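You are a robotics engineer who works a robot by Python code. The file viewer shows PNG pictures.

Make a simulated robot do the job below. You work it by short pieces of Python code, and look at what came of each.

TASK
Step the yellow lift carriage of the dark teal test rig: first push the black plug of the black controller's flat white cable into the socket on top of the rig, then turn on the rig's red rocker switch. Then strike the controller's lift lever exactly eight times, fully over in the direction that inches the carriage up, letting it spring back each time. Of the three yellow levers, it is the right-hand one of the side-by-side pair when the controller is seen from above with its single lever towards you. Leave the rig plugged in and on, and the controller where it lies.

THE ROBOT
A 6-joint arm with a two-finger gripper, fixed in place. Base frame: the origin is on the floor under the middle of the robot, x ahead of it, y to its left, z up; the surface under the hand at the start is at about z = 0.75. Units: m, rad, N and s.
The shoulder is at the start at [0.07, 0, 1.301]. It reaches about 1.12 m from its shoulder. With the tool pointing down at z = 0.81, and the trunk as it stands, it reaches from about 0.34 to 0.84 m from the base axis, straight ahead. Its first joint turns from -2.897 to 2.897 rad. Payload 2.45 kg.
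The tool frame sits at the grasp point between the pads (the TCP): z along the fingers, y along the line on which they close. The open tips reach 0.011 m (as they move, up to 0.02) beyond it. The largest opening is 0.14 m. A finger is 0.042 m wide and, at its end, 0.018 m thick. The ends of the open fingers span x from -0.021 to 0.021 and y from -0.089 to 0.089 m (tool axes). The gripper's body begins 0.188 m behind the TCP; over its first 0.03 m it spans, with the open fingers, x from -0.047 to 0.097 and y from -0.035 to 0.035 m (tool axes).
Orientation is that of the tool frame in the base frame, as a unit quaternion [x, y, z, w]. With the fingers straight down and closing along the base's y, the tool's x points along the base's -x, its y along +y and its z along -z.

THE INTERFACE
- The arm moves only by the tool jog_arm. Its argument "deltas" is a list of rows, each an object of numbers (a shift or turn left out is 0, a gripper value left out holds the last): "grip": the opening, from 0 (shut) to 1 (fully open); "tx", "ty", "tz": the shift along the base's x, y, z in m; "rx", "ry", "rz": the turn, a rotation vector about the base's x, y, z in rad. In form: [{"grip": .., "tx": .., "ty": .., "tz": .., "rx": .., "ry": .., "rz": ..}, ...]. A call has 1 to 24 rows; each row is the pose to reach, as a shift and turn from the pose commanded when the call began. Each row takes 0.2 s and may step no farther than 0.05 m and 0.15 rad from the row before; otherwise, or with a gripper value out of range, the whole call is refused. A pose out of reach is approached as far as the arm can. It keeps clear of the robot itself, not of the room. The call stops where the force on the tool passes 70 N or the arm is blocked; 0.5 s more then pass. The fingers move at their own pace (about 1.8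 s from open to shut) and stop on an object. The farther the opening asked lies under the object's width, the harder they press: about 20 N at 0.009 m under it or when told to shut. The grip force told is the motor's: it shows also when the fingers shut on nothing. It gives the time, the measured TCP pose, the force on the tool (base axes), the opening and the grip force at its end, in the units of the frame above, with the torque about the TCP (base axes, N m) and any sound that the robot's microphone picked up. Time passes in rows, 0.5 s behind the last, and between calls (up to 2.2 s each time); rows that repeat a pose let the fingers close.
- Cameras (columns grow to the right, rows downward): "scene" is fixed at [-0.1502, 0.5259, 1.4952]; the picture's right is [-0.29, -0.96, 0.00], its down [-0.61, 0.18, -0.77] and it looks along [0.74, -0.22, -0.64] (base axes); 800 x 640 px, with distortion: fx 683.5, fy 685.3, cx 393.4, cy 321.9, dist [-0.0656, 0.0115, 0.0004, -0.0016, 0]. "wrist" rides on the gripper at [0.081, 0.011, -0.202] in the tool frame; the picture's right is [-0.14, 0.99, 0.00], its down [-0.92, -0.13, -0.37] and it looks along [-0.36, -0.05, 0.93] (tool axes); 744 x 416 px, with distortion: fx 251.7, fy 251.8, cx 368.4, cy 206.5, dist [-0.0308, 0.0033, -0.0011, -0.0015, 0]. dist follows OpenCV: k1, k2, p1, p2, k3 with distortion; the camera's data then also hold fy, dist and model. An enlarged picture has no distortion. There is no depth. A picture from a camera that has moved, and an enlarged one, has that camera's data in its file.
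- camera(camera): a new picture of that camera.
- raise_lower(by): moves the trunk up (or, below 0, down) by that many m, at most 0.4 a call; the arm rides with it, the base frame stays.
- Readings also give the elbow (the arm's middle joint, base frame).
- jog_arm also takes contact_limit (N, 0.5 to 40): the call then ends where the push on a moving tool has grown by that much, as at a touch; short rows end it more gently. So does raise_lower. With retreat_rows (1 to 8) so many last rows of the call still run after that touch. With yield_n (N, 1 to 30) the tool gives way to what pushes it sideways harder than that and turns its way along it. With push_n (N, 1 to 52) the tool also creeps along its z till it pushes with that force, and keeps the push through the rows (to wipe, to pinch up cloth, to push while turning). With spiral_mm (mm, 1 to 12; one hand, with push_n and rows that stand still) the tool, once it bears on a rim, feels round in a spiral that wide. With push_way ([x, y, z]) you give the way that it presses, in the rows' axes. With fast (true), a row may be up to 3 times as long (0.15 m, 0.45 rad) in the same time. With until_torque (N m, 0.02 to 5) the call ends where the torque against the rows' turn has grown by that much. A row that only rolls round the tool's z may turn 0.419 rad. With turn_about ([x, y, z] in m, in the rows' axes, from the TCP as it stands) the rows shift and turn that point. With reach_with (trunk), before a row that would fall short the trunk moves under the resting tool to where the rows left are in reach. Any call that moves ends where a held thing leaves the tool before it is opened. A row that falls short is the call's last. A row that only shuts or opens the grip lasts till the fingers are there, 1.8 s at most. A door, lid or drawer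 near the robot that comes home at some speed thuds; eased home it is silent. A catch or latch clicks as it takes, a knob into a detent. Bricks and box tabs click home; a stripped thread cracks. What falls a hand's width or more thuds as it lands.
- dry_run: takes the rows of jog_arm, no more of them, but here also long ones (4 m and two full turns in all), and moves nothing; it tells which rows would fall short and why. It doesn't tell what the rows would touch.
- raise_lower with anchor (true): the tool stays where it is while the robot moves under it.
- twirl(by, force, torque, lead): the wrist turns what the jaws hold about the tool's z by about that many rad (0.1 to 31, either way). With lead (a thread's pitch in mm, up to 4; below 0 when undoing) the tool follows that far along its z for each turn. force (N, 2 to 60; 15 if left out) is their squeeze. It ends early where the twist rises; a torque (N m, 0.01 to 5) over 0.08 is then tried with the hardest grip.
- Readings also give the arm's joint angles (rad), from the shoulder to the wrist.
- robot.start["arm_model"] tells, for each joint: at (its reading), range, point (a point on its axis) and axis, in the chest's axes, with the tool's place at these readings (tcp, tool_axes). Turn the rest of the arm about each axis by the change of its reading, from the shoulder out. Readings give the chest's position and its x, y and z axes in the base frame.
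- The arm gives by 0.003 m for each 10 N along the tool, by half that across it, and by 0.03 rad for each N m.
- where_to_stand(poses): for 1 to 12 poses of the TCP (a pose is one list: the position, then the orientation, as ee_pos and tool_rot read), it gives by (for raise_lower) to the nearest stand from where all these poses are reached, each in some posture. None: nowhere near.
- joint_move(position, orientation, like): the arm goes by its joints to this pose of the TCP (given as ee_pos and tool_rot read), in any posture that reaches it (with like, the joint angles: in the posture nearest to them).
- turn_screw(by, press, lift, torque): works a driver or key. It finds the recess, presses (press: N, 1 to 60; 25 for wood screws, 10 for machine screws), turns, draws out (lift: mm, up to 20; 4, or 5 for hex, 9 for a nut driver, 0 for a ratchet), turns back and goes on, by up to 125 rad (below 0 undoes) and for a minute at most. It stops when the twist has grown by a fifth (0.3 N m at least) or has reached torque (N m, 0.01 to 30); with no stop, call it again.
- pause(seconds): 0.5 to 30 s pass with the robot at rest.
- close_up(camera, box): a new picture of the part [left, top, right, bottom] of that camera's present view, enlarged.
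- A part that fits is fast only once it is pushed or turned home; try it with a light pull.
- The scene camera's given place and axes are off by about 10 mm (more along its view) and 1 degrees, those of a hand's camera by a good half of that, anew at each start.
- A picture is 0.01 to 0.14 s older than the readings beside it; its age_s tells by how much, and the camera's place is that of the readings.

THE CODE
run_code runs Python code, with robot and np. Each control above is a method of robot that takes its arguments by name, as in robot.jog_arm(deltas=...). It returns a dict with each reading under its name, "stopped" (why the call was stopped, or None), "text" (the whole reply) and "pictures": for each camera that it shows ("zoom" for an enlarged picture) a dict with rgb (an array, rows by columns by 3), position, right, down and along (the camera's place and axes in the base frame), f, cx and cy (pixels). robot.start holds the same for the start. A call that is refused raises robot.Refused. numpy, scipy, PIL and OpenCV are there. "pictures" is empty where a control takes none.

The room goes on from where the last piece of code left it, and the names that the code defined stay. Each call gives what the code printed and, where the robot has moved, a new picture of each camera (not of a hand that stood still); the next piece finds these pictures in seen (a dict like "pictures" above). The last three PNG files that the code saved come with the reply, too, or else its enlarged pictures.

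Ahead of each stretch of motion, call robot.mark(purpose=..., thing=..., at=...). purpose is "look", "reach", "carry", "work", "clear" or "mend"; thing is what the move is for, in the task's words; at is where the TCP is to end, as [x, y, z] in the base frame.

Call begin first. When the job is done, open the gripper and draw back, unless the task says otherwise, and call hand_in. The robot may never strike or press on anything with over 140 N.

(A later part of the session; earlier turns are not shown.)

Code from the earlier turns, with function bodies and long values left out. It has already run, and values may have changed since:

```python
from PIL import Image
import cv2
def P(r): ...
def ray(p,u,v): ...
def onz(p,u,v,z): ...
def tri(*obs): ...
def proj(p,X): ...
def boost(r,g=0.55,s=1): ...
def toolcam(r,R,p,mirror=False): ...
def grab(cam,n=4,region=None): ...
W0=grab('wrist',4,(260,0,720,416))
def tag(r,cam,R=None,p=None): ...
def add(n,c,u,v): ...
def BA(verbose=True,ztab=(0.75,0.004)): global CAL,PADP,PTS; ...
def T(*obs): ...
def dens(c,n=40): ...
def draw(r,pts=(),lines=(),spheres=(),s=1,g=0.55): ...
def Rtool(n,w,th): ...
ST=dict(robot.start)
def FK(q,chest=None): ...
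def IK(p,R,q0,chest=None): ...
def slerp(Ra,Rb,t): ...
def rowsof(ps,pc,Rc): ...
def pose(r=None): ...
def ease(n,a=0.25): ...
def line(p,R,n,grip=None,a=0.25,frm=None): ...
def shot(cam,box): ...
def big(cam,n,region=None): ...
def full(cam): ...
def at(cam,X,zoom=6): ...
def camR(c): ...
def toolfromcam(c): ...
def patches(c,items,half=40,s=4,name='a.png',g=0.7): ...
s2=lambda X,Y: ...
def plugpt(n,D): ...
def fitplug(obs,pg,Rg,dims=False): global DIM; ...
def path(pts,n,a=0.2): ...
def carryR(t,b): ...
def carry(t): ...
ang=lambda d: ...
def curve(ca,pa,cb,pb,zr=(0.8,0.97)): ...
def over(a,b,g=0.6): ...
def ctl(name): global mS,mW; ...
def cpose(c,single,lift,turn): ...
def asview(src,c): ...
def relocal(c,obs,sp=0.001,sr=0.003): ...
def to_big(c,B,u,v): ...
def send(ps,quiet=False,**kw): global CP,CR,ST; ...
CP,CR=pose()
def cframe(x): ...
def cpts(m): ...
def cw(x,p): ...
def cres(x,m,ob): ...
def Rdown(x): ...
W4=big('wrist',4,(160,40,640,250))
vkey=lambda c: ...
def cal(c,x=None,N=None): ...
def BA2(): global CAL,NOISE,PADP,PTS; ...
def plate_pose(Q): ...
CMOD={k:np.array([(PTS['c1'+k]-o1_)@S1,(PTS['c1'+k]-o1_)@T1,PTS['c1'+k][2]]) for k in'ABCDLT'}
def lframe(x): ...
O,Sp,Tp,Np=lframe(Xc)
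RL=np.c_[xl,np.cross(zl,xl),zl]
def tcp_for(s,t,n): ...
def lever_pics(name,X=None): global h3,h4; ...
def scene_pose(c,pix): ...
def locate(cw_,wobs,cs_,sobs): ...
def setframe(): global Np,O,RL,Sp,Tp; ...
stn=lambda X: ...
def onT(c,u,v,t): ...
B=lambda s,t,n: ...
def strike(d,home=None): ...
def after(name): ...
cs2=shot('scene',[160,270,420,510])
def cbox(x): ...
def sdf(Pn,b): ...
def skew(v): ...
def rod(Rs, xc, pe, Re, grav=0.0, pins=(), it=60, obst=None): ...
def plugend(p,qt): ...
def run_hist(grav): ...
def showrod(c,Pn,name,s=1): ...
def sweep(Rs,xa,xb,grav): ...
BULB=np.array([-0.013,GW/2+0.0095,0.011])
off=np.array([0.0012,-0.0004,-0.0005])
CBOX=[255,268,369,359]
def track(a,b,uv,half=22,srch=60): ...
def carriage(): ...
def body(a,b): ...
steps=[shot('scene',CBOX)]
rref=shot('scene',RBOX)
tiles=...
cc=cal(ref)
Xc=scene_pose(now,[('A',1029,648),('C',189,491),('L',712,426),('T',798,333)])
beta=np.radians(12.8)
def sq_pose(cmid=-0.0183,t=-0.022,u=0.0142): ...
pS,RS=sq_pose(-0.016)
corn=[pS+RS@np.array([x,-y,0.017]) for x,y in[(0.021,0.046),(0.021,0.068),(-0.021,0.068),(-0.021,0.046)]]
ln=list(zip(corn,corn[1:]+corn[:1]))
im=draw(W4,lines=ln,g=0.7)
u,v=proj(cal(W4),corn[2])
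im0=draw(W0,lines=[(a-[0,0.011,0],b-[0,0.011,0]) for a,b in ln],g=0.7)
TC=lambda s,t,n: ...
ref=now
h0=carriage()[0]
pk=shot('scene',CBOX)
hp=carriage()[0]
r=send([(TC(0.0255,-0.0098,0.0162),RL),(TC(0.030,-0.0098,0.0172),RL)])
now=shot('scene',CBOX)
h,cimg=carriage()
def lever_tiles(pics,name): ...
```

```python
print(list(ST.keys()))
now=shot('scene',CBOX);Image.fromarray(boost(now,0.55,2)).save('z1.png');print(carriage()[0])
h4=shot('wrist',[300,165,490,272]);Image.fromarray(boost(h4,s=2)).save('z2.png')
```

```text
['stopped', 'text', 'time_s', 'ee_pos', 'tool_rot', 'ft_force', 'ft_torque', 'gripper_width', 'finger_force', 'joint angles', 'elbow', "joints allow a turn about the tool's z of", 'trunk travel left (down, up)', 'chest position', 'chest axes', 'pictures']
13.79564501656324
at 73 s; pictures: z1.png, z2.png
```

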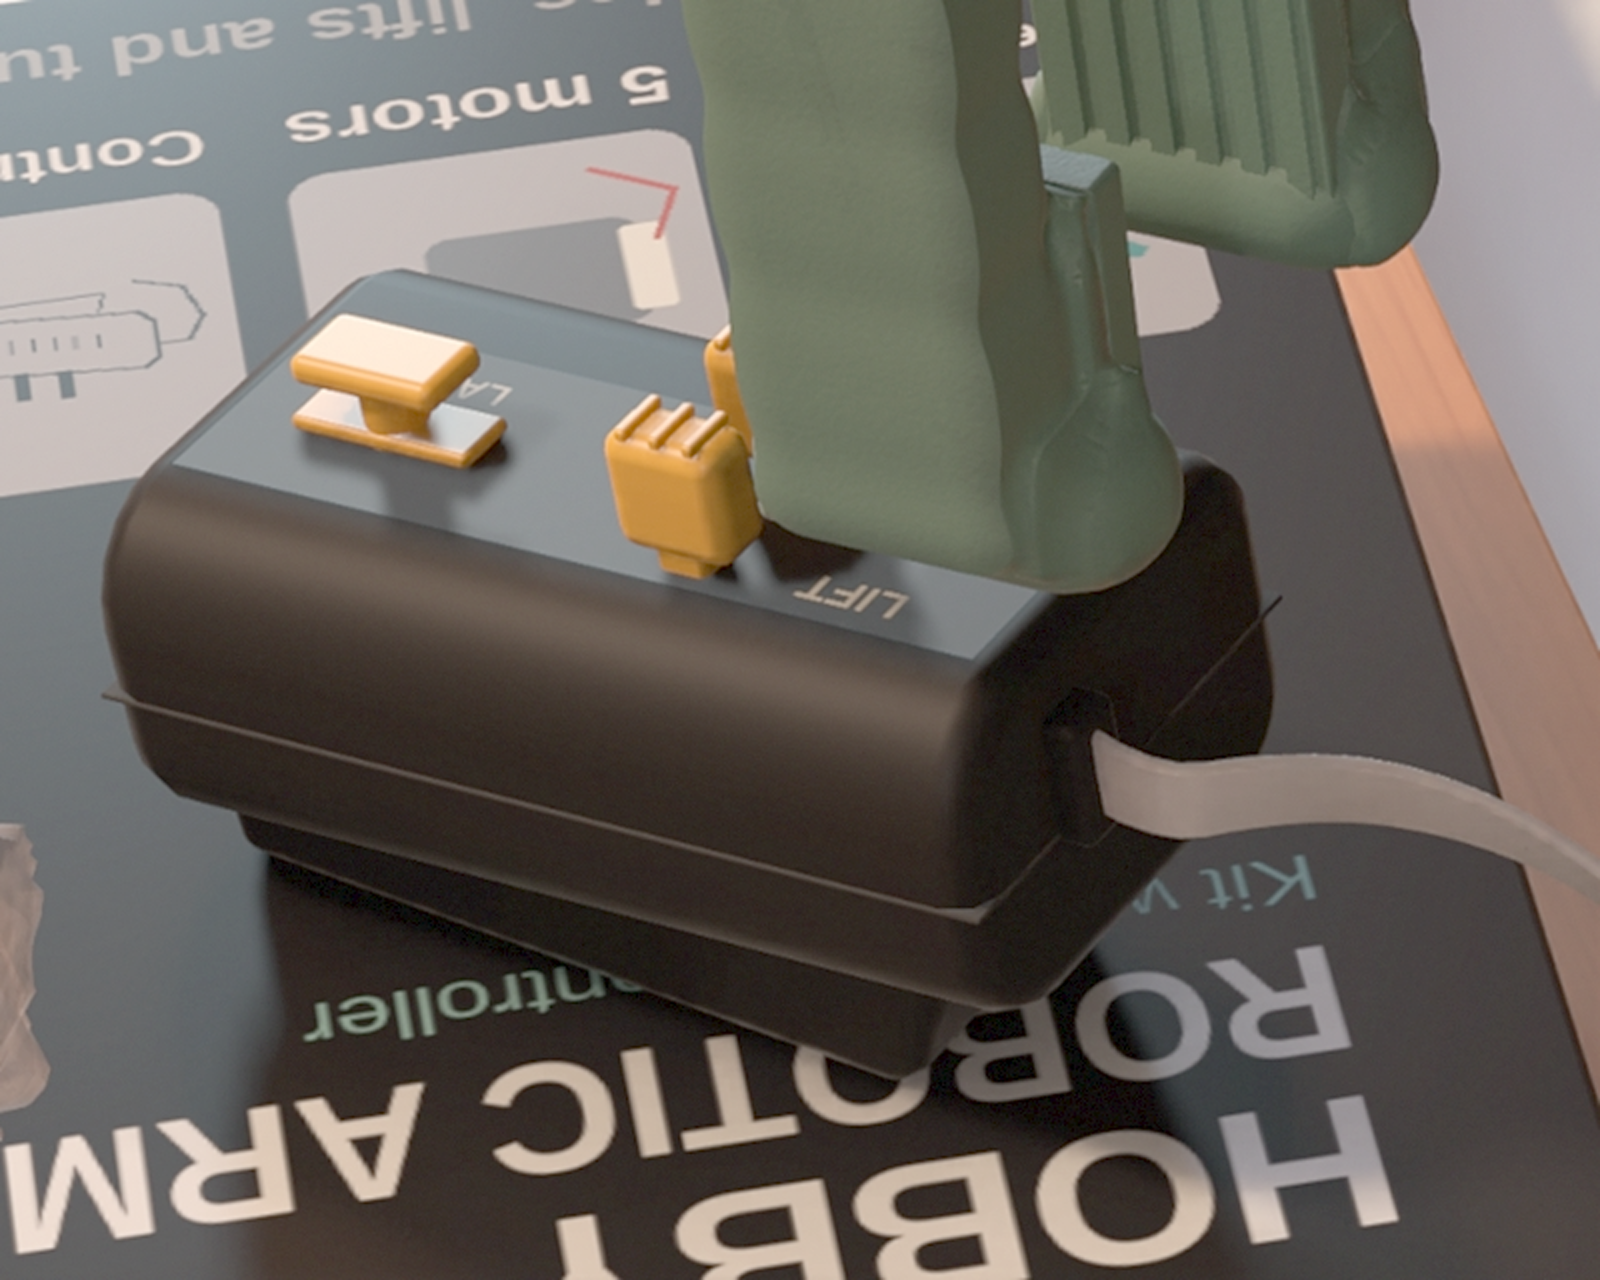

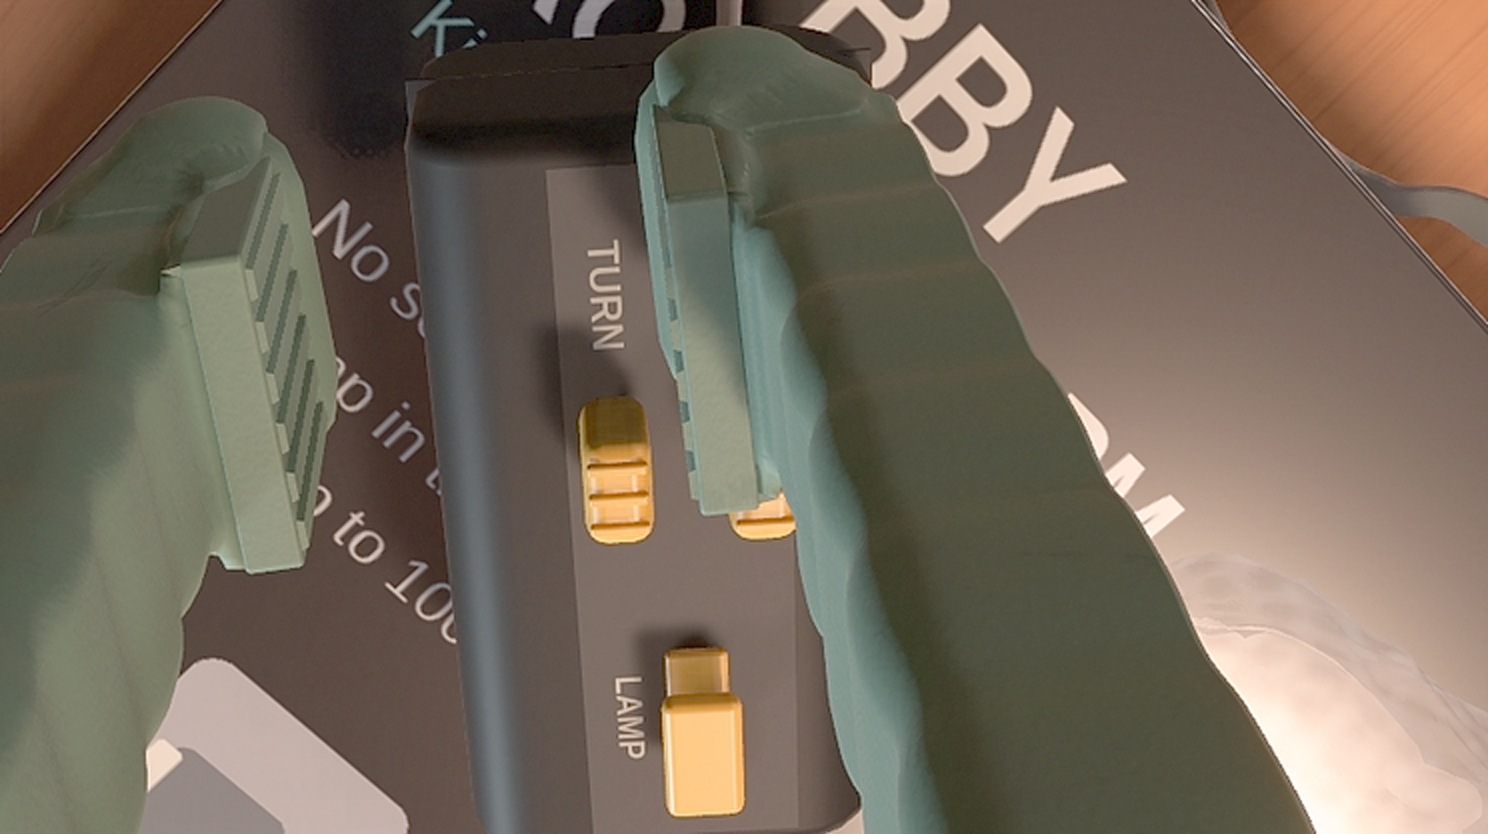

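```python
Xc=scene_pose(now,[('A',974,662),('C',173,464),('L',671,426)]);setframe()
ref=now;h0=carriage()[0];pk2=pk
robot.mark(purpose='work',thing='lift lever',at=TC(0.016,-0.0098,0.0155).tolist())
r=send([(TC(0.030,-0.0098,0.0182),RL),(TC(0.025,-0.0098,0.0172),RL),(TC(0.016,-0.0098,0.0150),RL)],quiet=True);txt=r['text']
pk=shot('scene',CBOX)
r=send([(TC(0.026,-0.0098,0.0125),RL),(TC(0.030,-0.0098,0.0172),RL)])
print('AT HOLD',txt,'\nbody',body(ref,pk).ravel().round(2))
now=shot('scene',CBOX);h,cimg=carriage();print('body',body(ref,now).ravel().round(2),'car',h0,h)
u,v=proj(cal(ref),cw(Xc,CMOD['L'])).astype(int)
Image.fromarray(np.hstack([cv2.resize(boost(s_,0.7)[v-45:v+105,u-105:u+55],None,fx=3.3,fy=3.3,interpolation=cv2.INTER_CUBIC) for s_ in(ref,pk,now)])).save('y3.png')
Image.fromarray(np.hstack([over(rref,cimg),over(ref,pk)])).save('y4.png');Image.fromarray(boost(now,0.55,2)).save('y5.png')
```

```text
pose [0.6193 0.4092] -135.69104724380023 vs start [0.0017 0.0094] -63.58573006417782 res 0.0005422330407425235
time_s: 75.3
ee_pos: [0.6023, 0.3681, 0.9342]
tool_rot: [-0.378, 0.925, -0.014, -0.024]
ft_force: [-0.7, 0.8, 0.1]
ft_torque: [0.02, 0.01, 0.0]
gripper_width: 0.0358
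finger_force: 0.1
joint angles: [-0.613, 0.976, 0.0, 1.395, -0.021, 0.824, -0.15]
elbow: [0.367, 0.2095, 1.5014]
joints allow a turn about the tool's z of: [3.142, -2.793]
trunk travel left (down, up): [-0.111, 0.119]
chest position: [0.0397, -0.0001, 1.3012]
chest axes: [[1.0, 0.0, 0.0001], [0.0, 1.0, 0.0001], [-0.0001, -0.0001, 1.0]]
stopped: None | err [-0.0017  0.0001  0.001 ] [-0.005  -0.006   0.0028]
AT HOLD time_s: 74.5
ee_pos: [0.6121, 0.3763, 0.9312]
tool_rot: [-0.379, 0.925, -0.013, -0.026]
ft_force: [-0.6, -0.6, 1.0]
ft_torque: [-0.01, 0.04, 0.0]
gripper_width: 0.0358
finger_force: 0.1
joint angles: [-0.614, 1.011, 0.0, 1.326, -0.019, 0.86, -0.148]
elbow: [0.3764, 0.2156, 1.4905]
joints allow a turn about the tool's z of: [3.142, -2.793]
trunk travel left (down, up): [-0.111, 0.119]
chest position: [0.0397, -0.0001, 1.3012]
chest axes: [[1.0, 0.0, 0.0001], [0.0, 1.0, 0.0001], [-0.0001, -0.0001, 1.0]]
heard: thud 
body [-6.52  5.65  1.3  19.23]
body [ -9.77   9.19 -11.32  15.05] car 13.79564501656324 17.55809365744412
at 75 s; pictures: scene, wrist, y3.png, y4.png, y5.png
```

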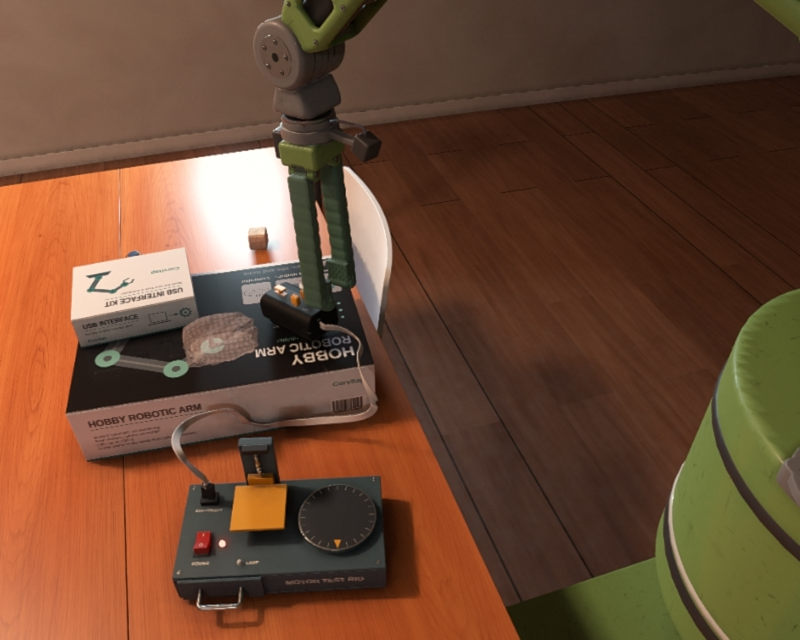

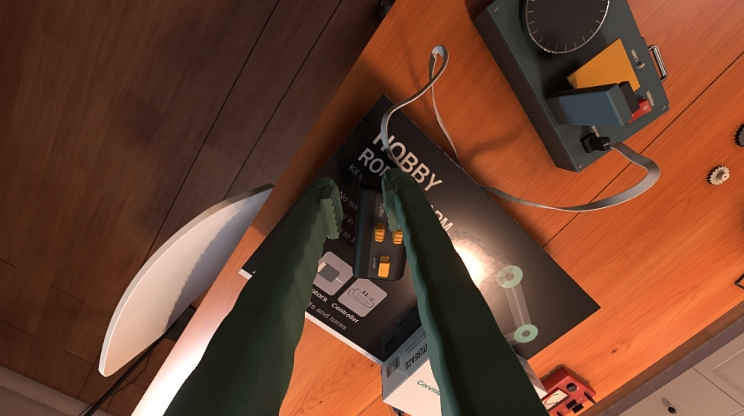

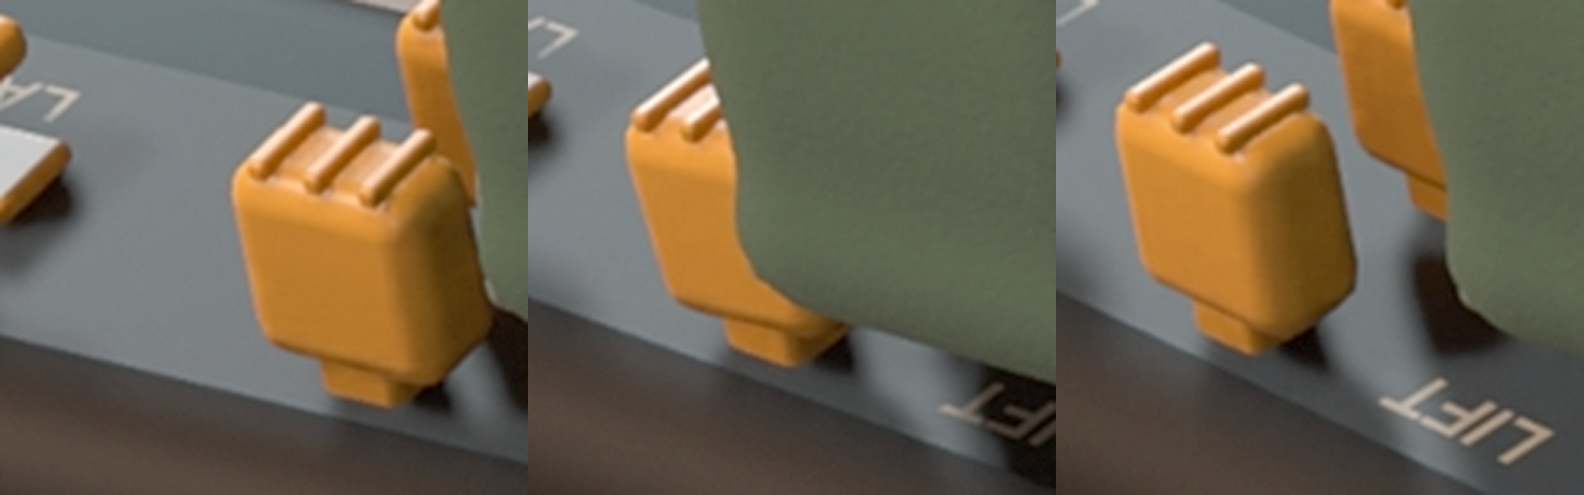

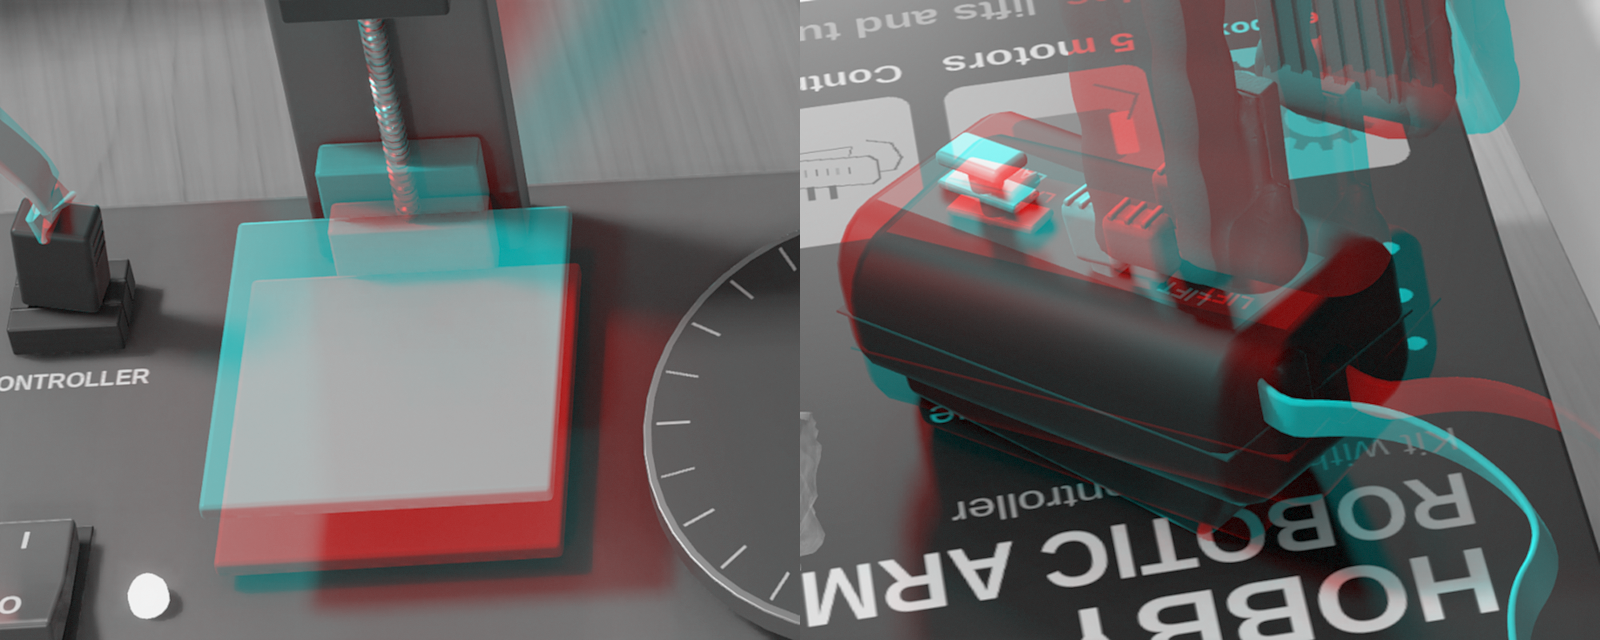

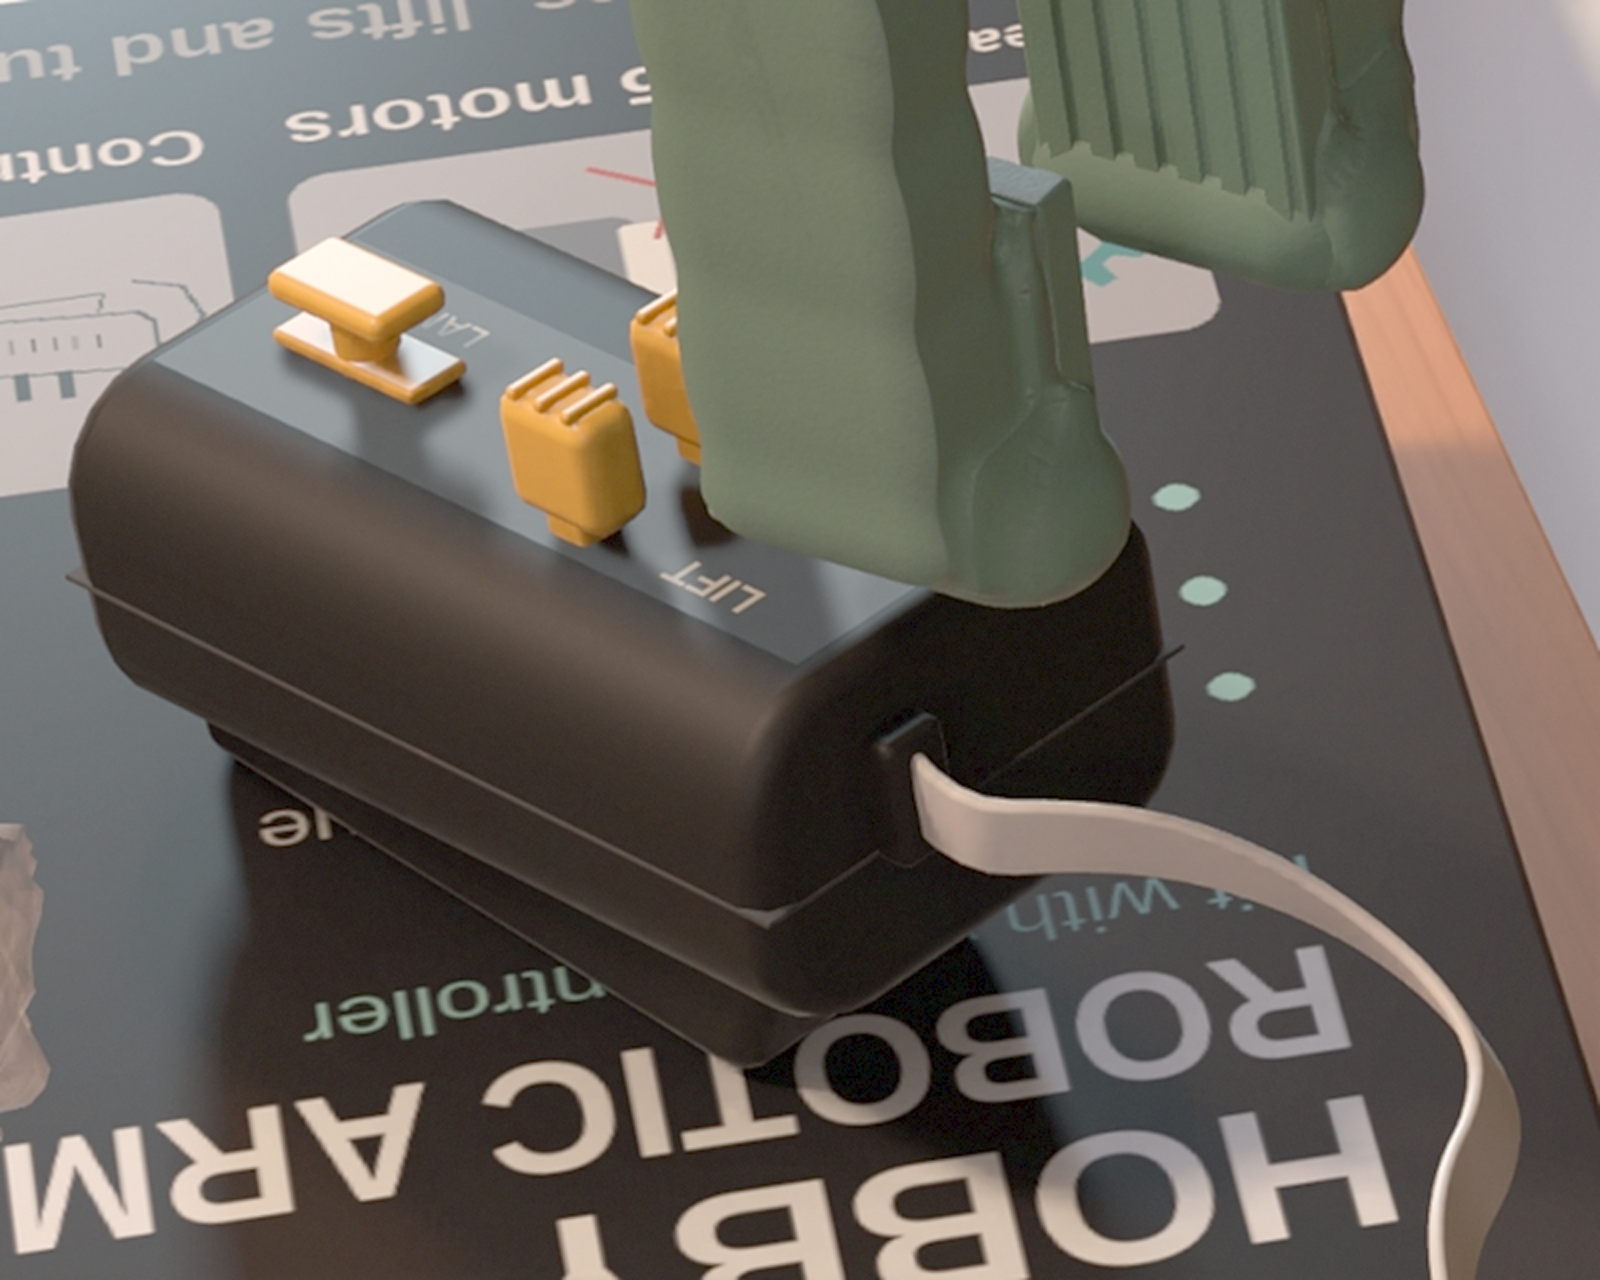

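```python
Xc=scene_pose(now,[('A',795,668),('C',153,362),('L',561,391)]);setframe()
b0=CP+CR@BULB;print(stn(b0))
robot.mark(purpose='reach',thing='lift lever',at=TC(0.016,-0.009,0.024).tolist())
pts,ts=path([b0,B(0.029,-0.009,0.0275),B(0.0155,-0.009,0.029)],5,0.3)
ps=[]
for p,t in zip(pts,ts): R=slerp(CR,RL,t);ps.append((p-R@BULB,R))
r=send(ps,quiet=True)
ref=shot('scene',CBOX);h4=shot('wrist',[300,165,490,272]);pt,Rt=toolfromcam(h4);print(stn(pt+Rt@BULB))
pl=[cw(Xc,p) for p in CMOD.values()]
Image.fromarray(draw(h4,pts=pl,spheres=[(pt+Rt@BULB,0.008)],s=2)).save('z3.png');Image.fromarray(draw(ref,pts=pl,spheres=[(pt+Rt@BULB,0.008)],s=2)).save('z4.png')
```

```text
pose [0.6281 0.4152] -148.8249706764943 vs start [0.0104 0.0154] -76.71965349687189 res 0.0004737213913650895
[ 0.0412 -0.0016  0.0155]
[ 0.0162 -0.0078  0.0294]
at 77 s; pictures: scene, wrist, z3.png, z4.png
```

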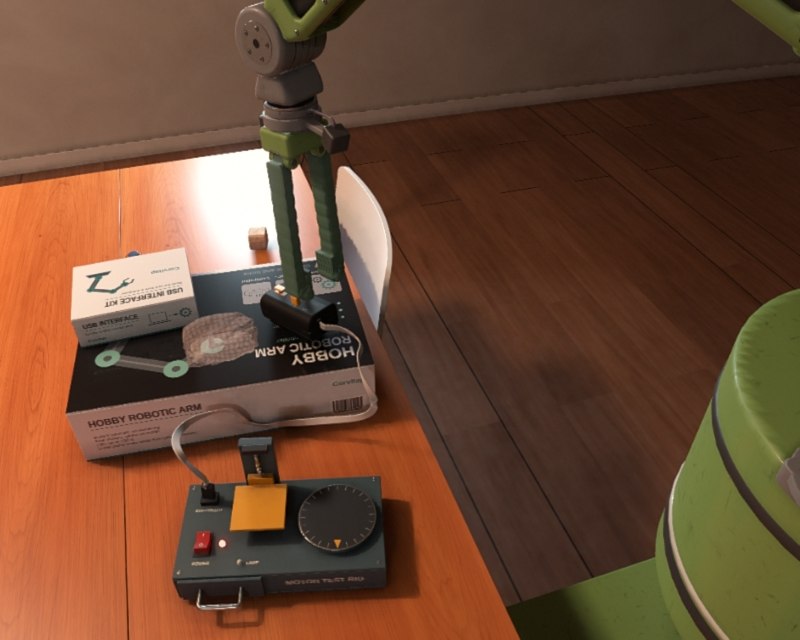

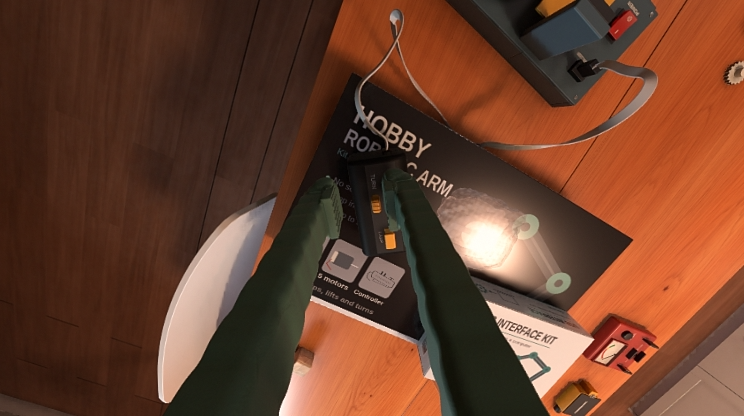

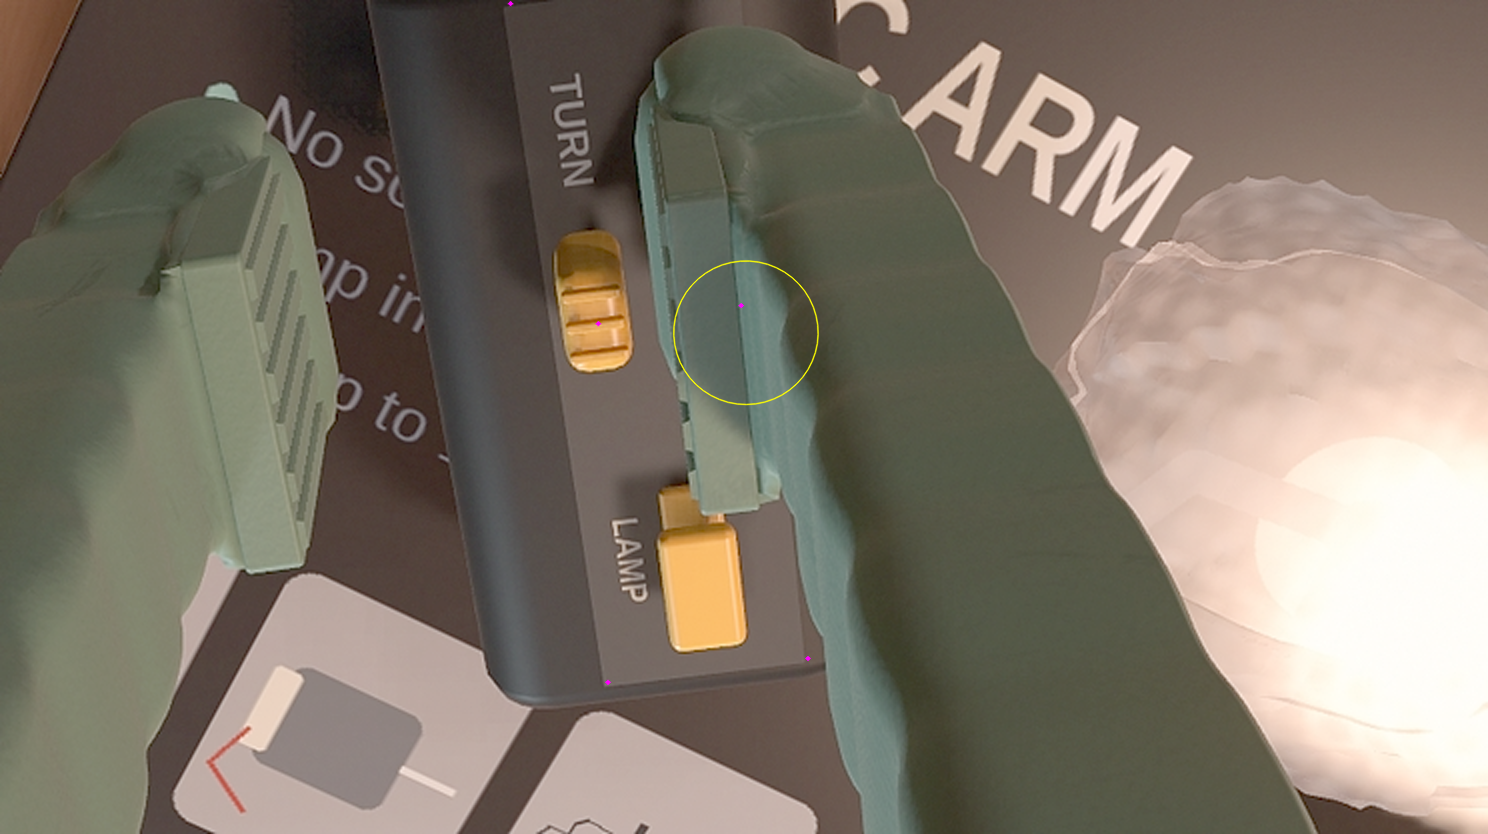

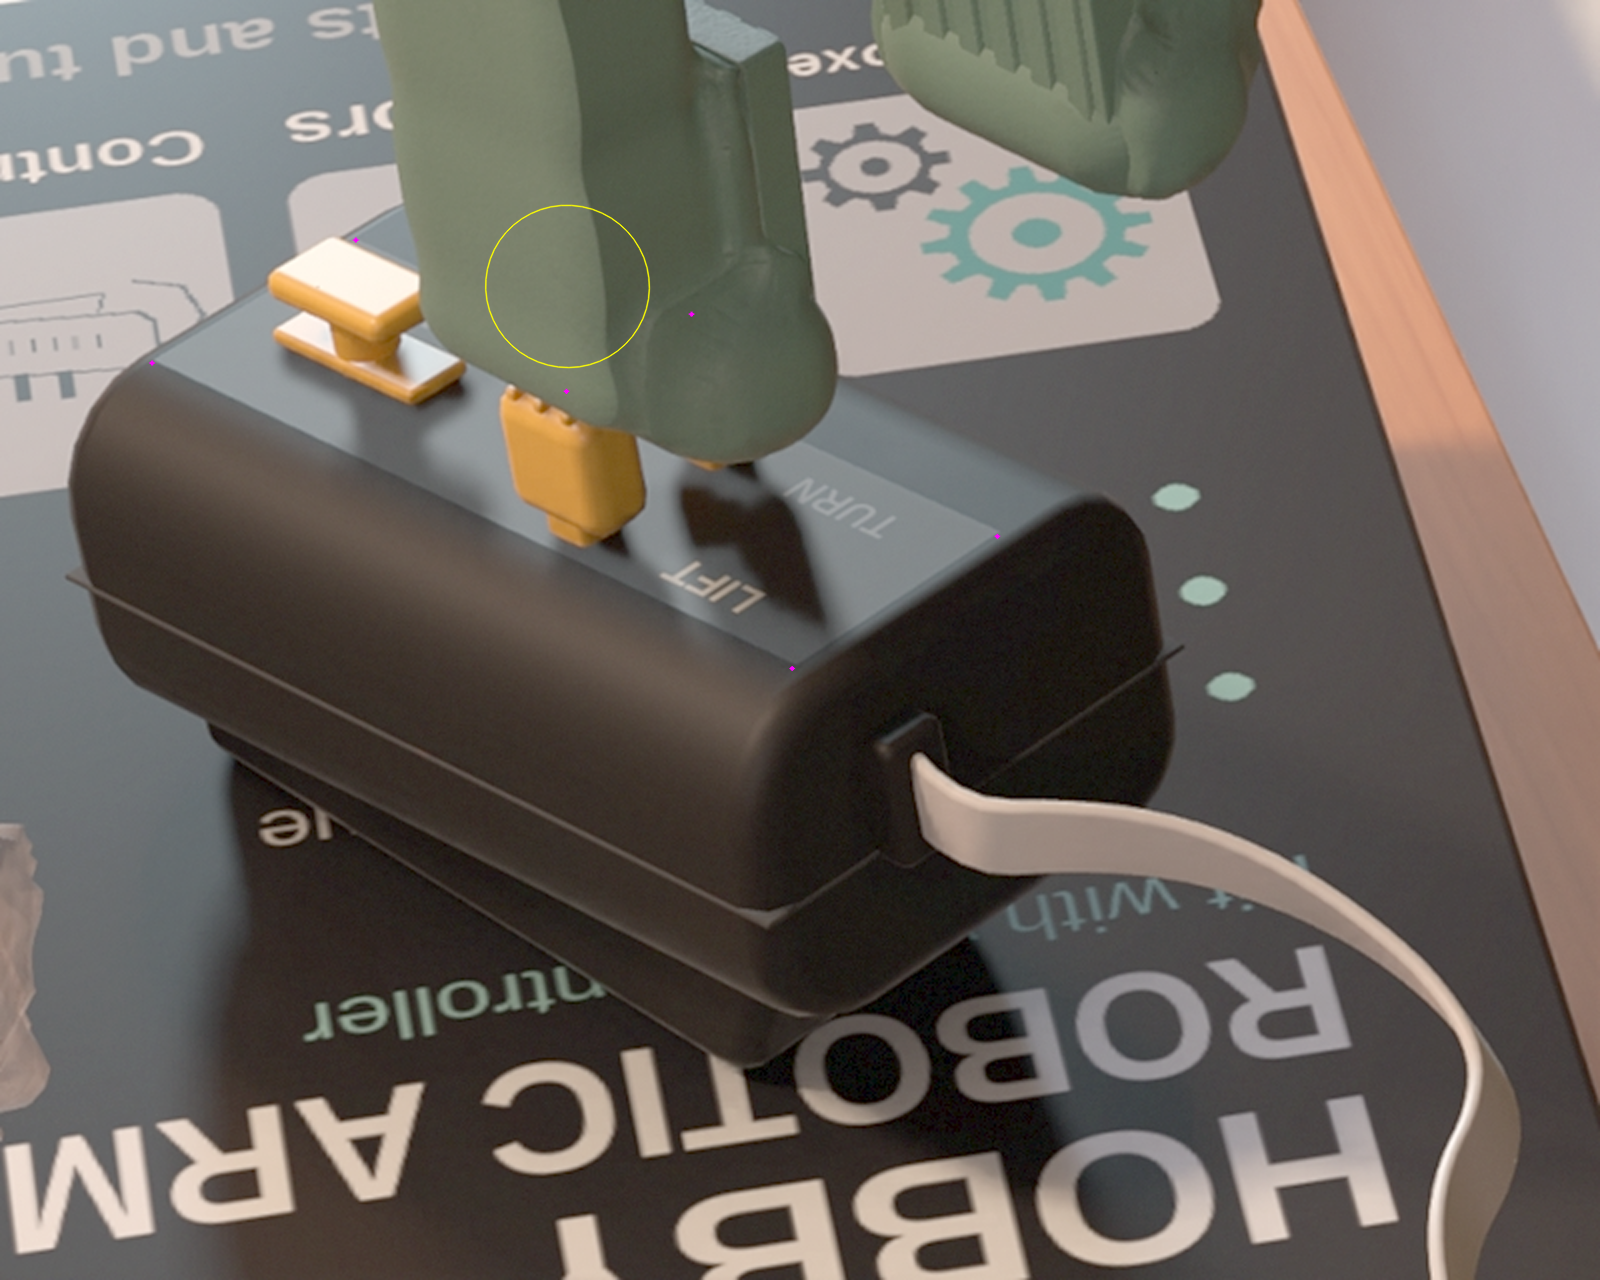

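```python
import inspect
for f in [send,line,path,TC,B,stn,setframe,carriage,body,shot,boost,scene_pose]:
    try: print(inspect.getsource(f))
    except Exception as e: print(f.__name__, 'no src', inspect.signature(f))
print(CP,Xc,O,Sp,Tp,Np,off)
from PIL import Image
im=shot('scene',CBOX)
print(type(im))
```

```text
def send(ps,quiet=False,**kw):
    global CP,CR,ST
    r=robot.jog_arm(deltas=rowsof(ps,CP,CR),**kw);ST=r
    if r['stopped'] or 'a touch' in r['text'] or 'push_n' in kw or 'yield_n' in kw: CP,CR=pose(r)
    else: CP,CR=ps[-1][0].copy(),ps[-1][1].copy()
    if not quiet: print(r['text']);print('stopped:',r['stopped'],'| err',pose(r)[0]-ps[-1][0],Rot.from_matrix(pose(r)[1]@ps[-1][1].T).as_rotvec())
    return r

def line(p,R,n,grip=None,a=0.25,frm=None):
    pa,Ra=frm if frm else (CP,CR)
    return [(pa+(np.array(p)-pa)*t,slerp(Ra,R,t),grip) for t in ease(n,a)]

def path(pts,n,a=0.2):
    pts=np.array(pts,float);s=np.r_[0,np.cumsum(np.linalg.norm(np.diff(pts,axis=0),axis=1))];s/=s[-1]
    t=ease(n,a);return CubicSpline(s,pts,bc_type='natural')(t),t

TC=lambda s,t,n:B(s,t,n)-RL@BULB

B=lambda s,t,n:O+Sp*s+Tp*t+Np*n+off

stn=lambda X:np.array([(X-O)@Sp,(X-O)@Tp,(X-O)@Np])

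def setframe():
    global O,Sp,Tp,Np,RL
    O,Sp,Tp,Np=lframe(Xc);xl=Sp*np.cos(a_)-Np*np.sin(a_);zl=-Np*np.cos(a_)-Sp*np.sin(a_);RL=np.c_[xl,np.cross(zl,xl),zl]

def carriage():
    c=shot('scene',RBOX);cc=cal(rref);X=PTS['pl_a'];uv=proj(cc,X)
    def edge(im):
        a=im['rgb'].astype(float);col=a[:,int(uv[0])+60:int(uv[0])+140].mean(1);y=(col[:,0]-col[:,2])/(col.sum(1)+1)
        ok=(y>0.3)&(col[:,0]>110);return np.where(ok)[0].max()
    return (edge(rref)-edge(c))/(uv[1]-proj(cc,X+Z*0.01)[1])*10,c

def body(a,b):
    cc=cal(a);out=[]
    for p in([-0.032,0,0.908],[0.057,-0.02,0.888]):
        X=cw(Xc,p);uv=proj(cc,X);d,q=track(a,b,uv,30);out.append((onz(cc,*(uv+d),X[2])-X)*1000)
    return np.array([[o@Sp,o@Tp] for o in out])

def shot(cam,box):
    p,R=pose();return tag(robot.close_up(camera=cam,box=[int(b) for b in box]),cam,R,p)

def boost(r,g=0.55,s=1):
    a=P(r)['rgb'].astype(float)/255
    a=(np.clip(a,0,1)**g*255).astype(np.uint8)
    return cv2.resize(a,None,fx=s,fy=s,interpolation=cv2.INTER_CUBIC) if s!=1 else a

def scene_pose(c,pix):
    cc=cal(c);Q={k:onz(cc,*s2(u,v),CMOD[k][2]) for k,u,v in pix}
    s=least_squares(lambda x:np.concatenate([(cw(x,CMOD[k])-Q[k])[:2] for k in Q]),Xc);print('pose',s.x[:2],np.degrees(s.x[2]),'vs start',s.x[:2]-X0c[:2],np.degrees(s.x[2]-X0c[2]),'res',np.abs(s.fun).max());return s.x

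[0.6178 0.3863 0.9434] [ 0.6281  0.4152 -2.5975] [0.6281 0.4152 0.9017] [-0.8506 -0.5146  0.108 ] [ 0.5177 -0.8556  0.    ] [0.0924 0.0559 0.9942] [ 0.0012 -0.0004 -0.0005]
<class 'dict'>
at 77 s; pictures: 267_zoom.png
```

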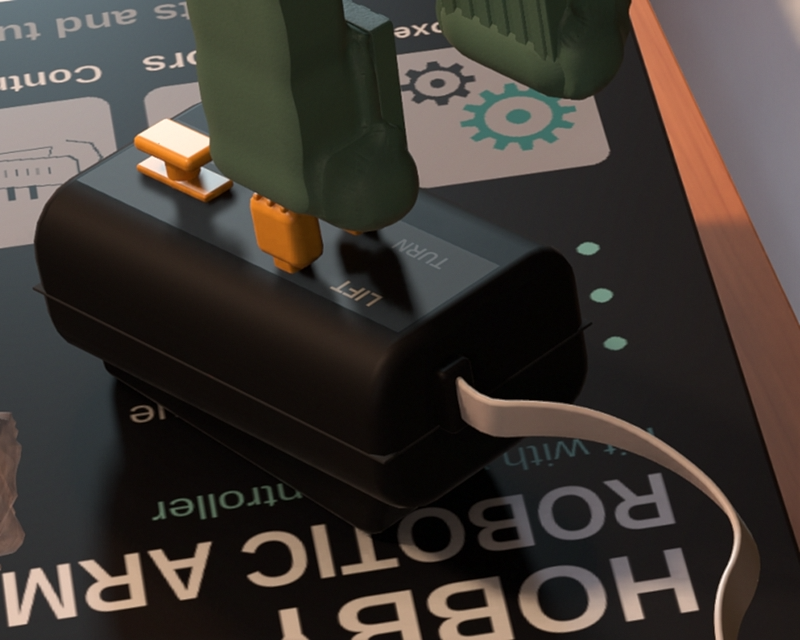

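```python
a=robot.camera(camera='scene');b=robot.camera(camera='wrist')
Image.fromarray(a['pictures']['scene']['rgb']).save('c2_scene0.png')
Image.fromarray(cv2.resize(b['pictures']['wrist']['rgb'],None,fx=2,fy=2,interpolation=cv2.INTER_CUBIC)).save('c2_wrist0.png')
h,c=carriage();print(h);Image.fromarray(c['rgb']).save('c2_car0.png')
print(a['text'])
print(CMOD)
```

```text
17.55809365744412
taken
{'A': array([ 0.0486, -0.0141,  0.907 ]), 'B': array([0.0486, 0.0141, 0.9068]), 'C': array([-0.0487, -0.014 ,  0.8962]), 'D': array([-0.0485,  0.014 ,  0.8966]), 'L': array([ 0.0117, -0.0085,  0.9195]), 'T': array([0.0117, 0.0085, 0.9195])}
at 77 s; pictures: c2_scene0.png, c2_wrist0.png, c2_car0.png
```

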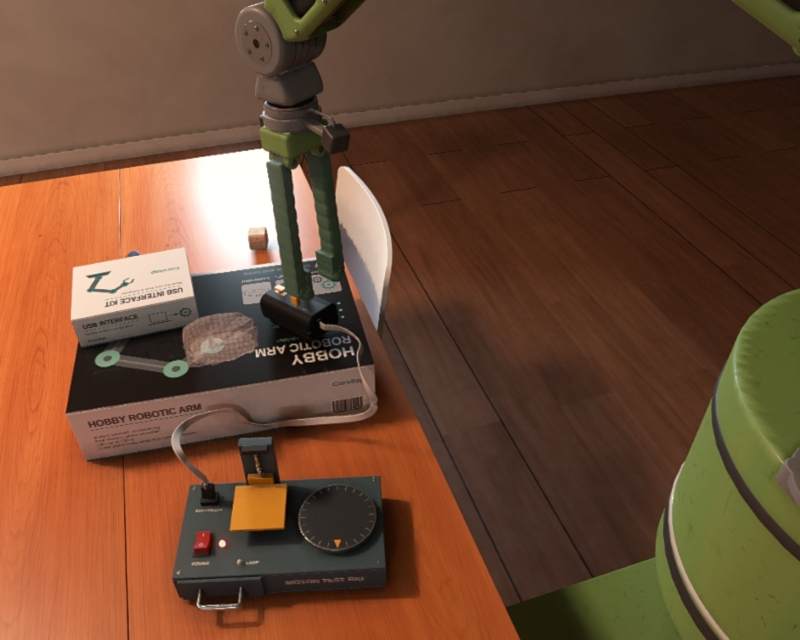

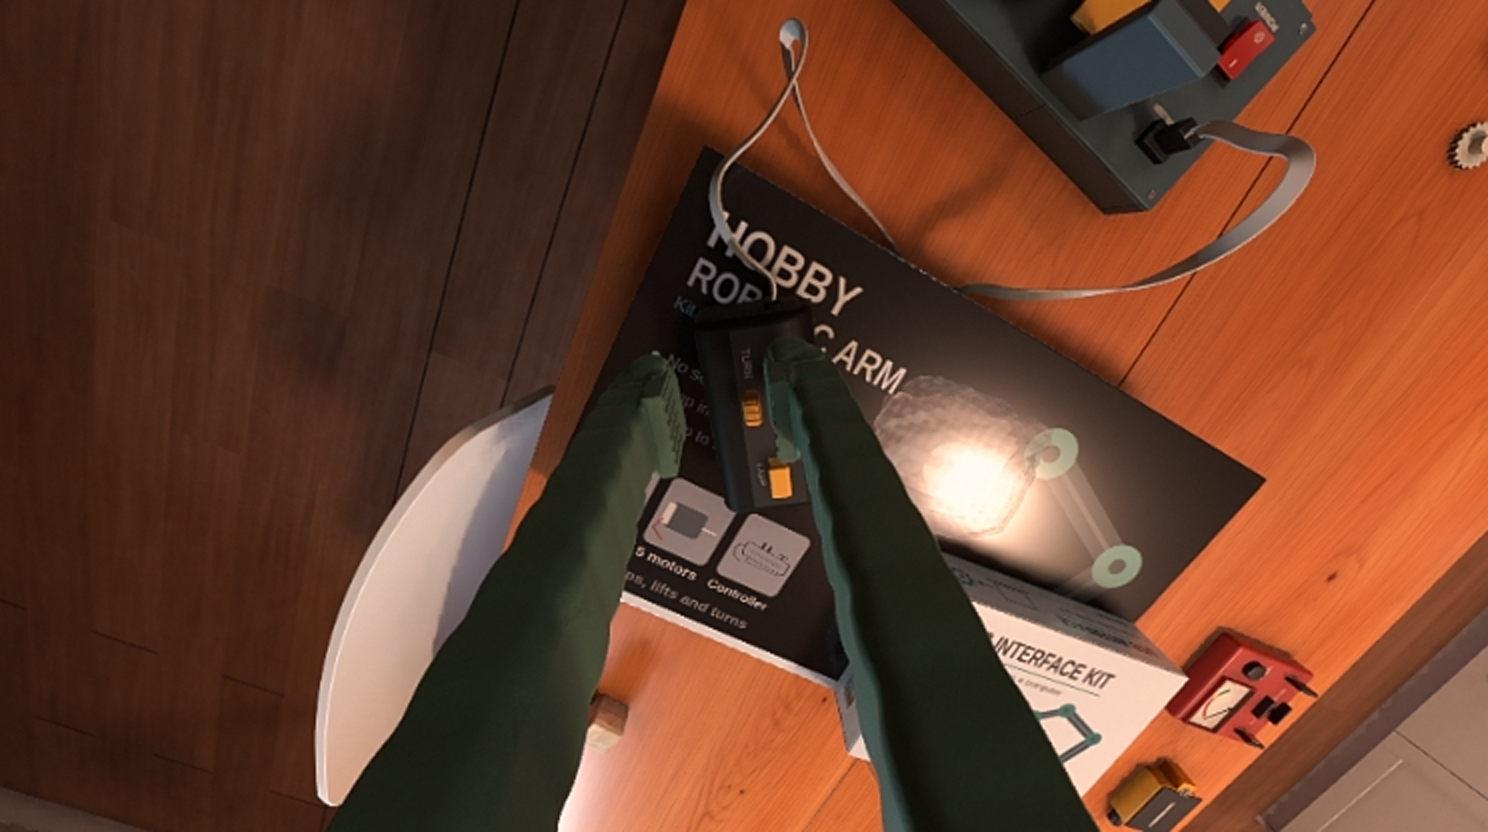

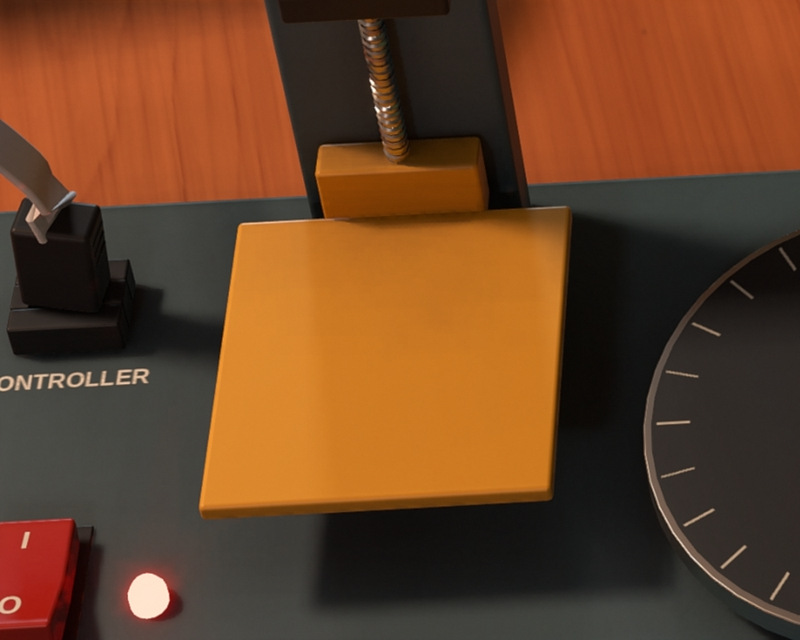

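```python
ref=shot('scene',CBOX)
tgt=TC(0.0155,-0.009,0.0215)
robot.mark(purpose='reach',thing="controller's lift lever",at=[float(v) for v in TC(0.0155,-0.009,0.024)])
ps=[(TC(0.0155,-0.009,n),RL) for n in np.linspace(0.0282,0.0215,12)]
r=send(ps,contact_limit=2.5)
p,R=pose(r);print('bulb stn',stn(p+R@BULB))
t1=shot('scene',CBOX)
Image.fromarray(np.hstack([boost(ref),boost(t1)])).save('c2_touch.png')
print(body(ref,t1))
```

```text
time_s: 79.5
ee_pos: [0.6148, 0.386, 0.9392]
tool_rot: [-0.27, 0.963, -0.011, -0.028]
ft_force: [-0.2, -0.2, 0.2]
ft_torque: [0.01, -0.01, -0.01]
gripper_width: 0.0358
finger_force: 0.0
joint angles: [-0.616, 1.018, 0.0, 1.288, -0.002, 0.897, 0.07]
elbow: [0.375, 0.218, 1.4869]
joints allow a turn about the tool's z of: [2.793, -2.967]
trunk travel left (down, up): [-0.111, 0.119]
chest position: [0.0398, 0.0, 1.3012]
chest axes: [[1.0, 0.0, 0.0], [0.0, 1.0, 0.0], [0.0, 0.0, 1.0]]
stopped in row 12: the force on the tool changed by as much as was asked; the commanded pose now lies on the row's line, as far along as the tool got
stopped: stopped in row 12: the force on the tool changed by as much as was asked; the commanded pose now lies on the row's line, as far along as the tool got | err [-0.0023  0.0002  0.0032] [-0.0072  0.0003  0.0028]
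bulb stn [ 0.0169 -0.0093  0.0239]
[[-0.0026  0.0418]
 [-0.0351 -0.013 ]]
at 80 s; pictures: scene, wrist, c2_touch.png
```

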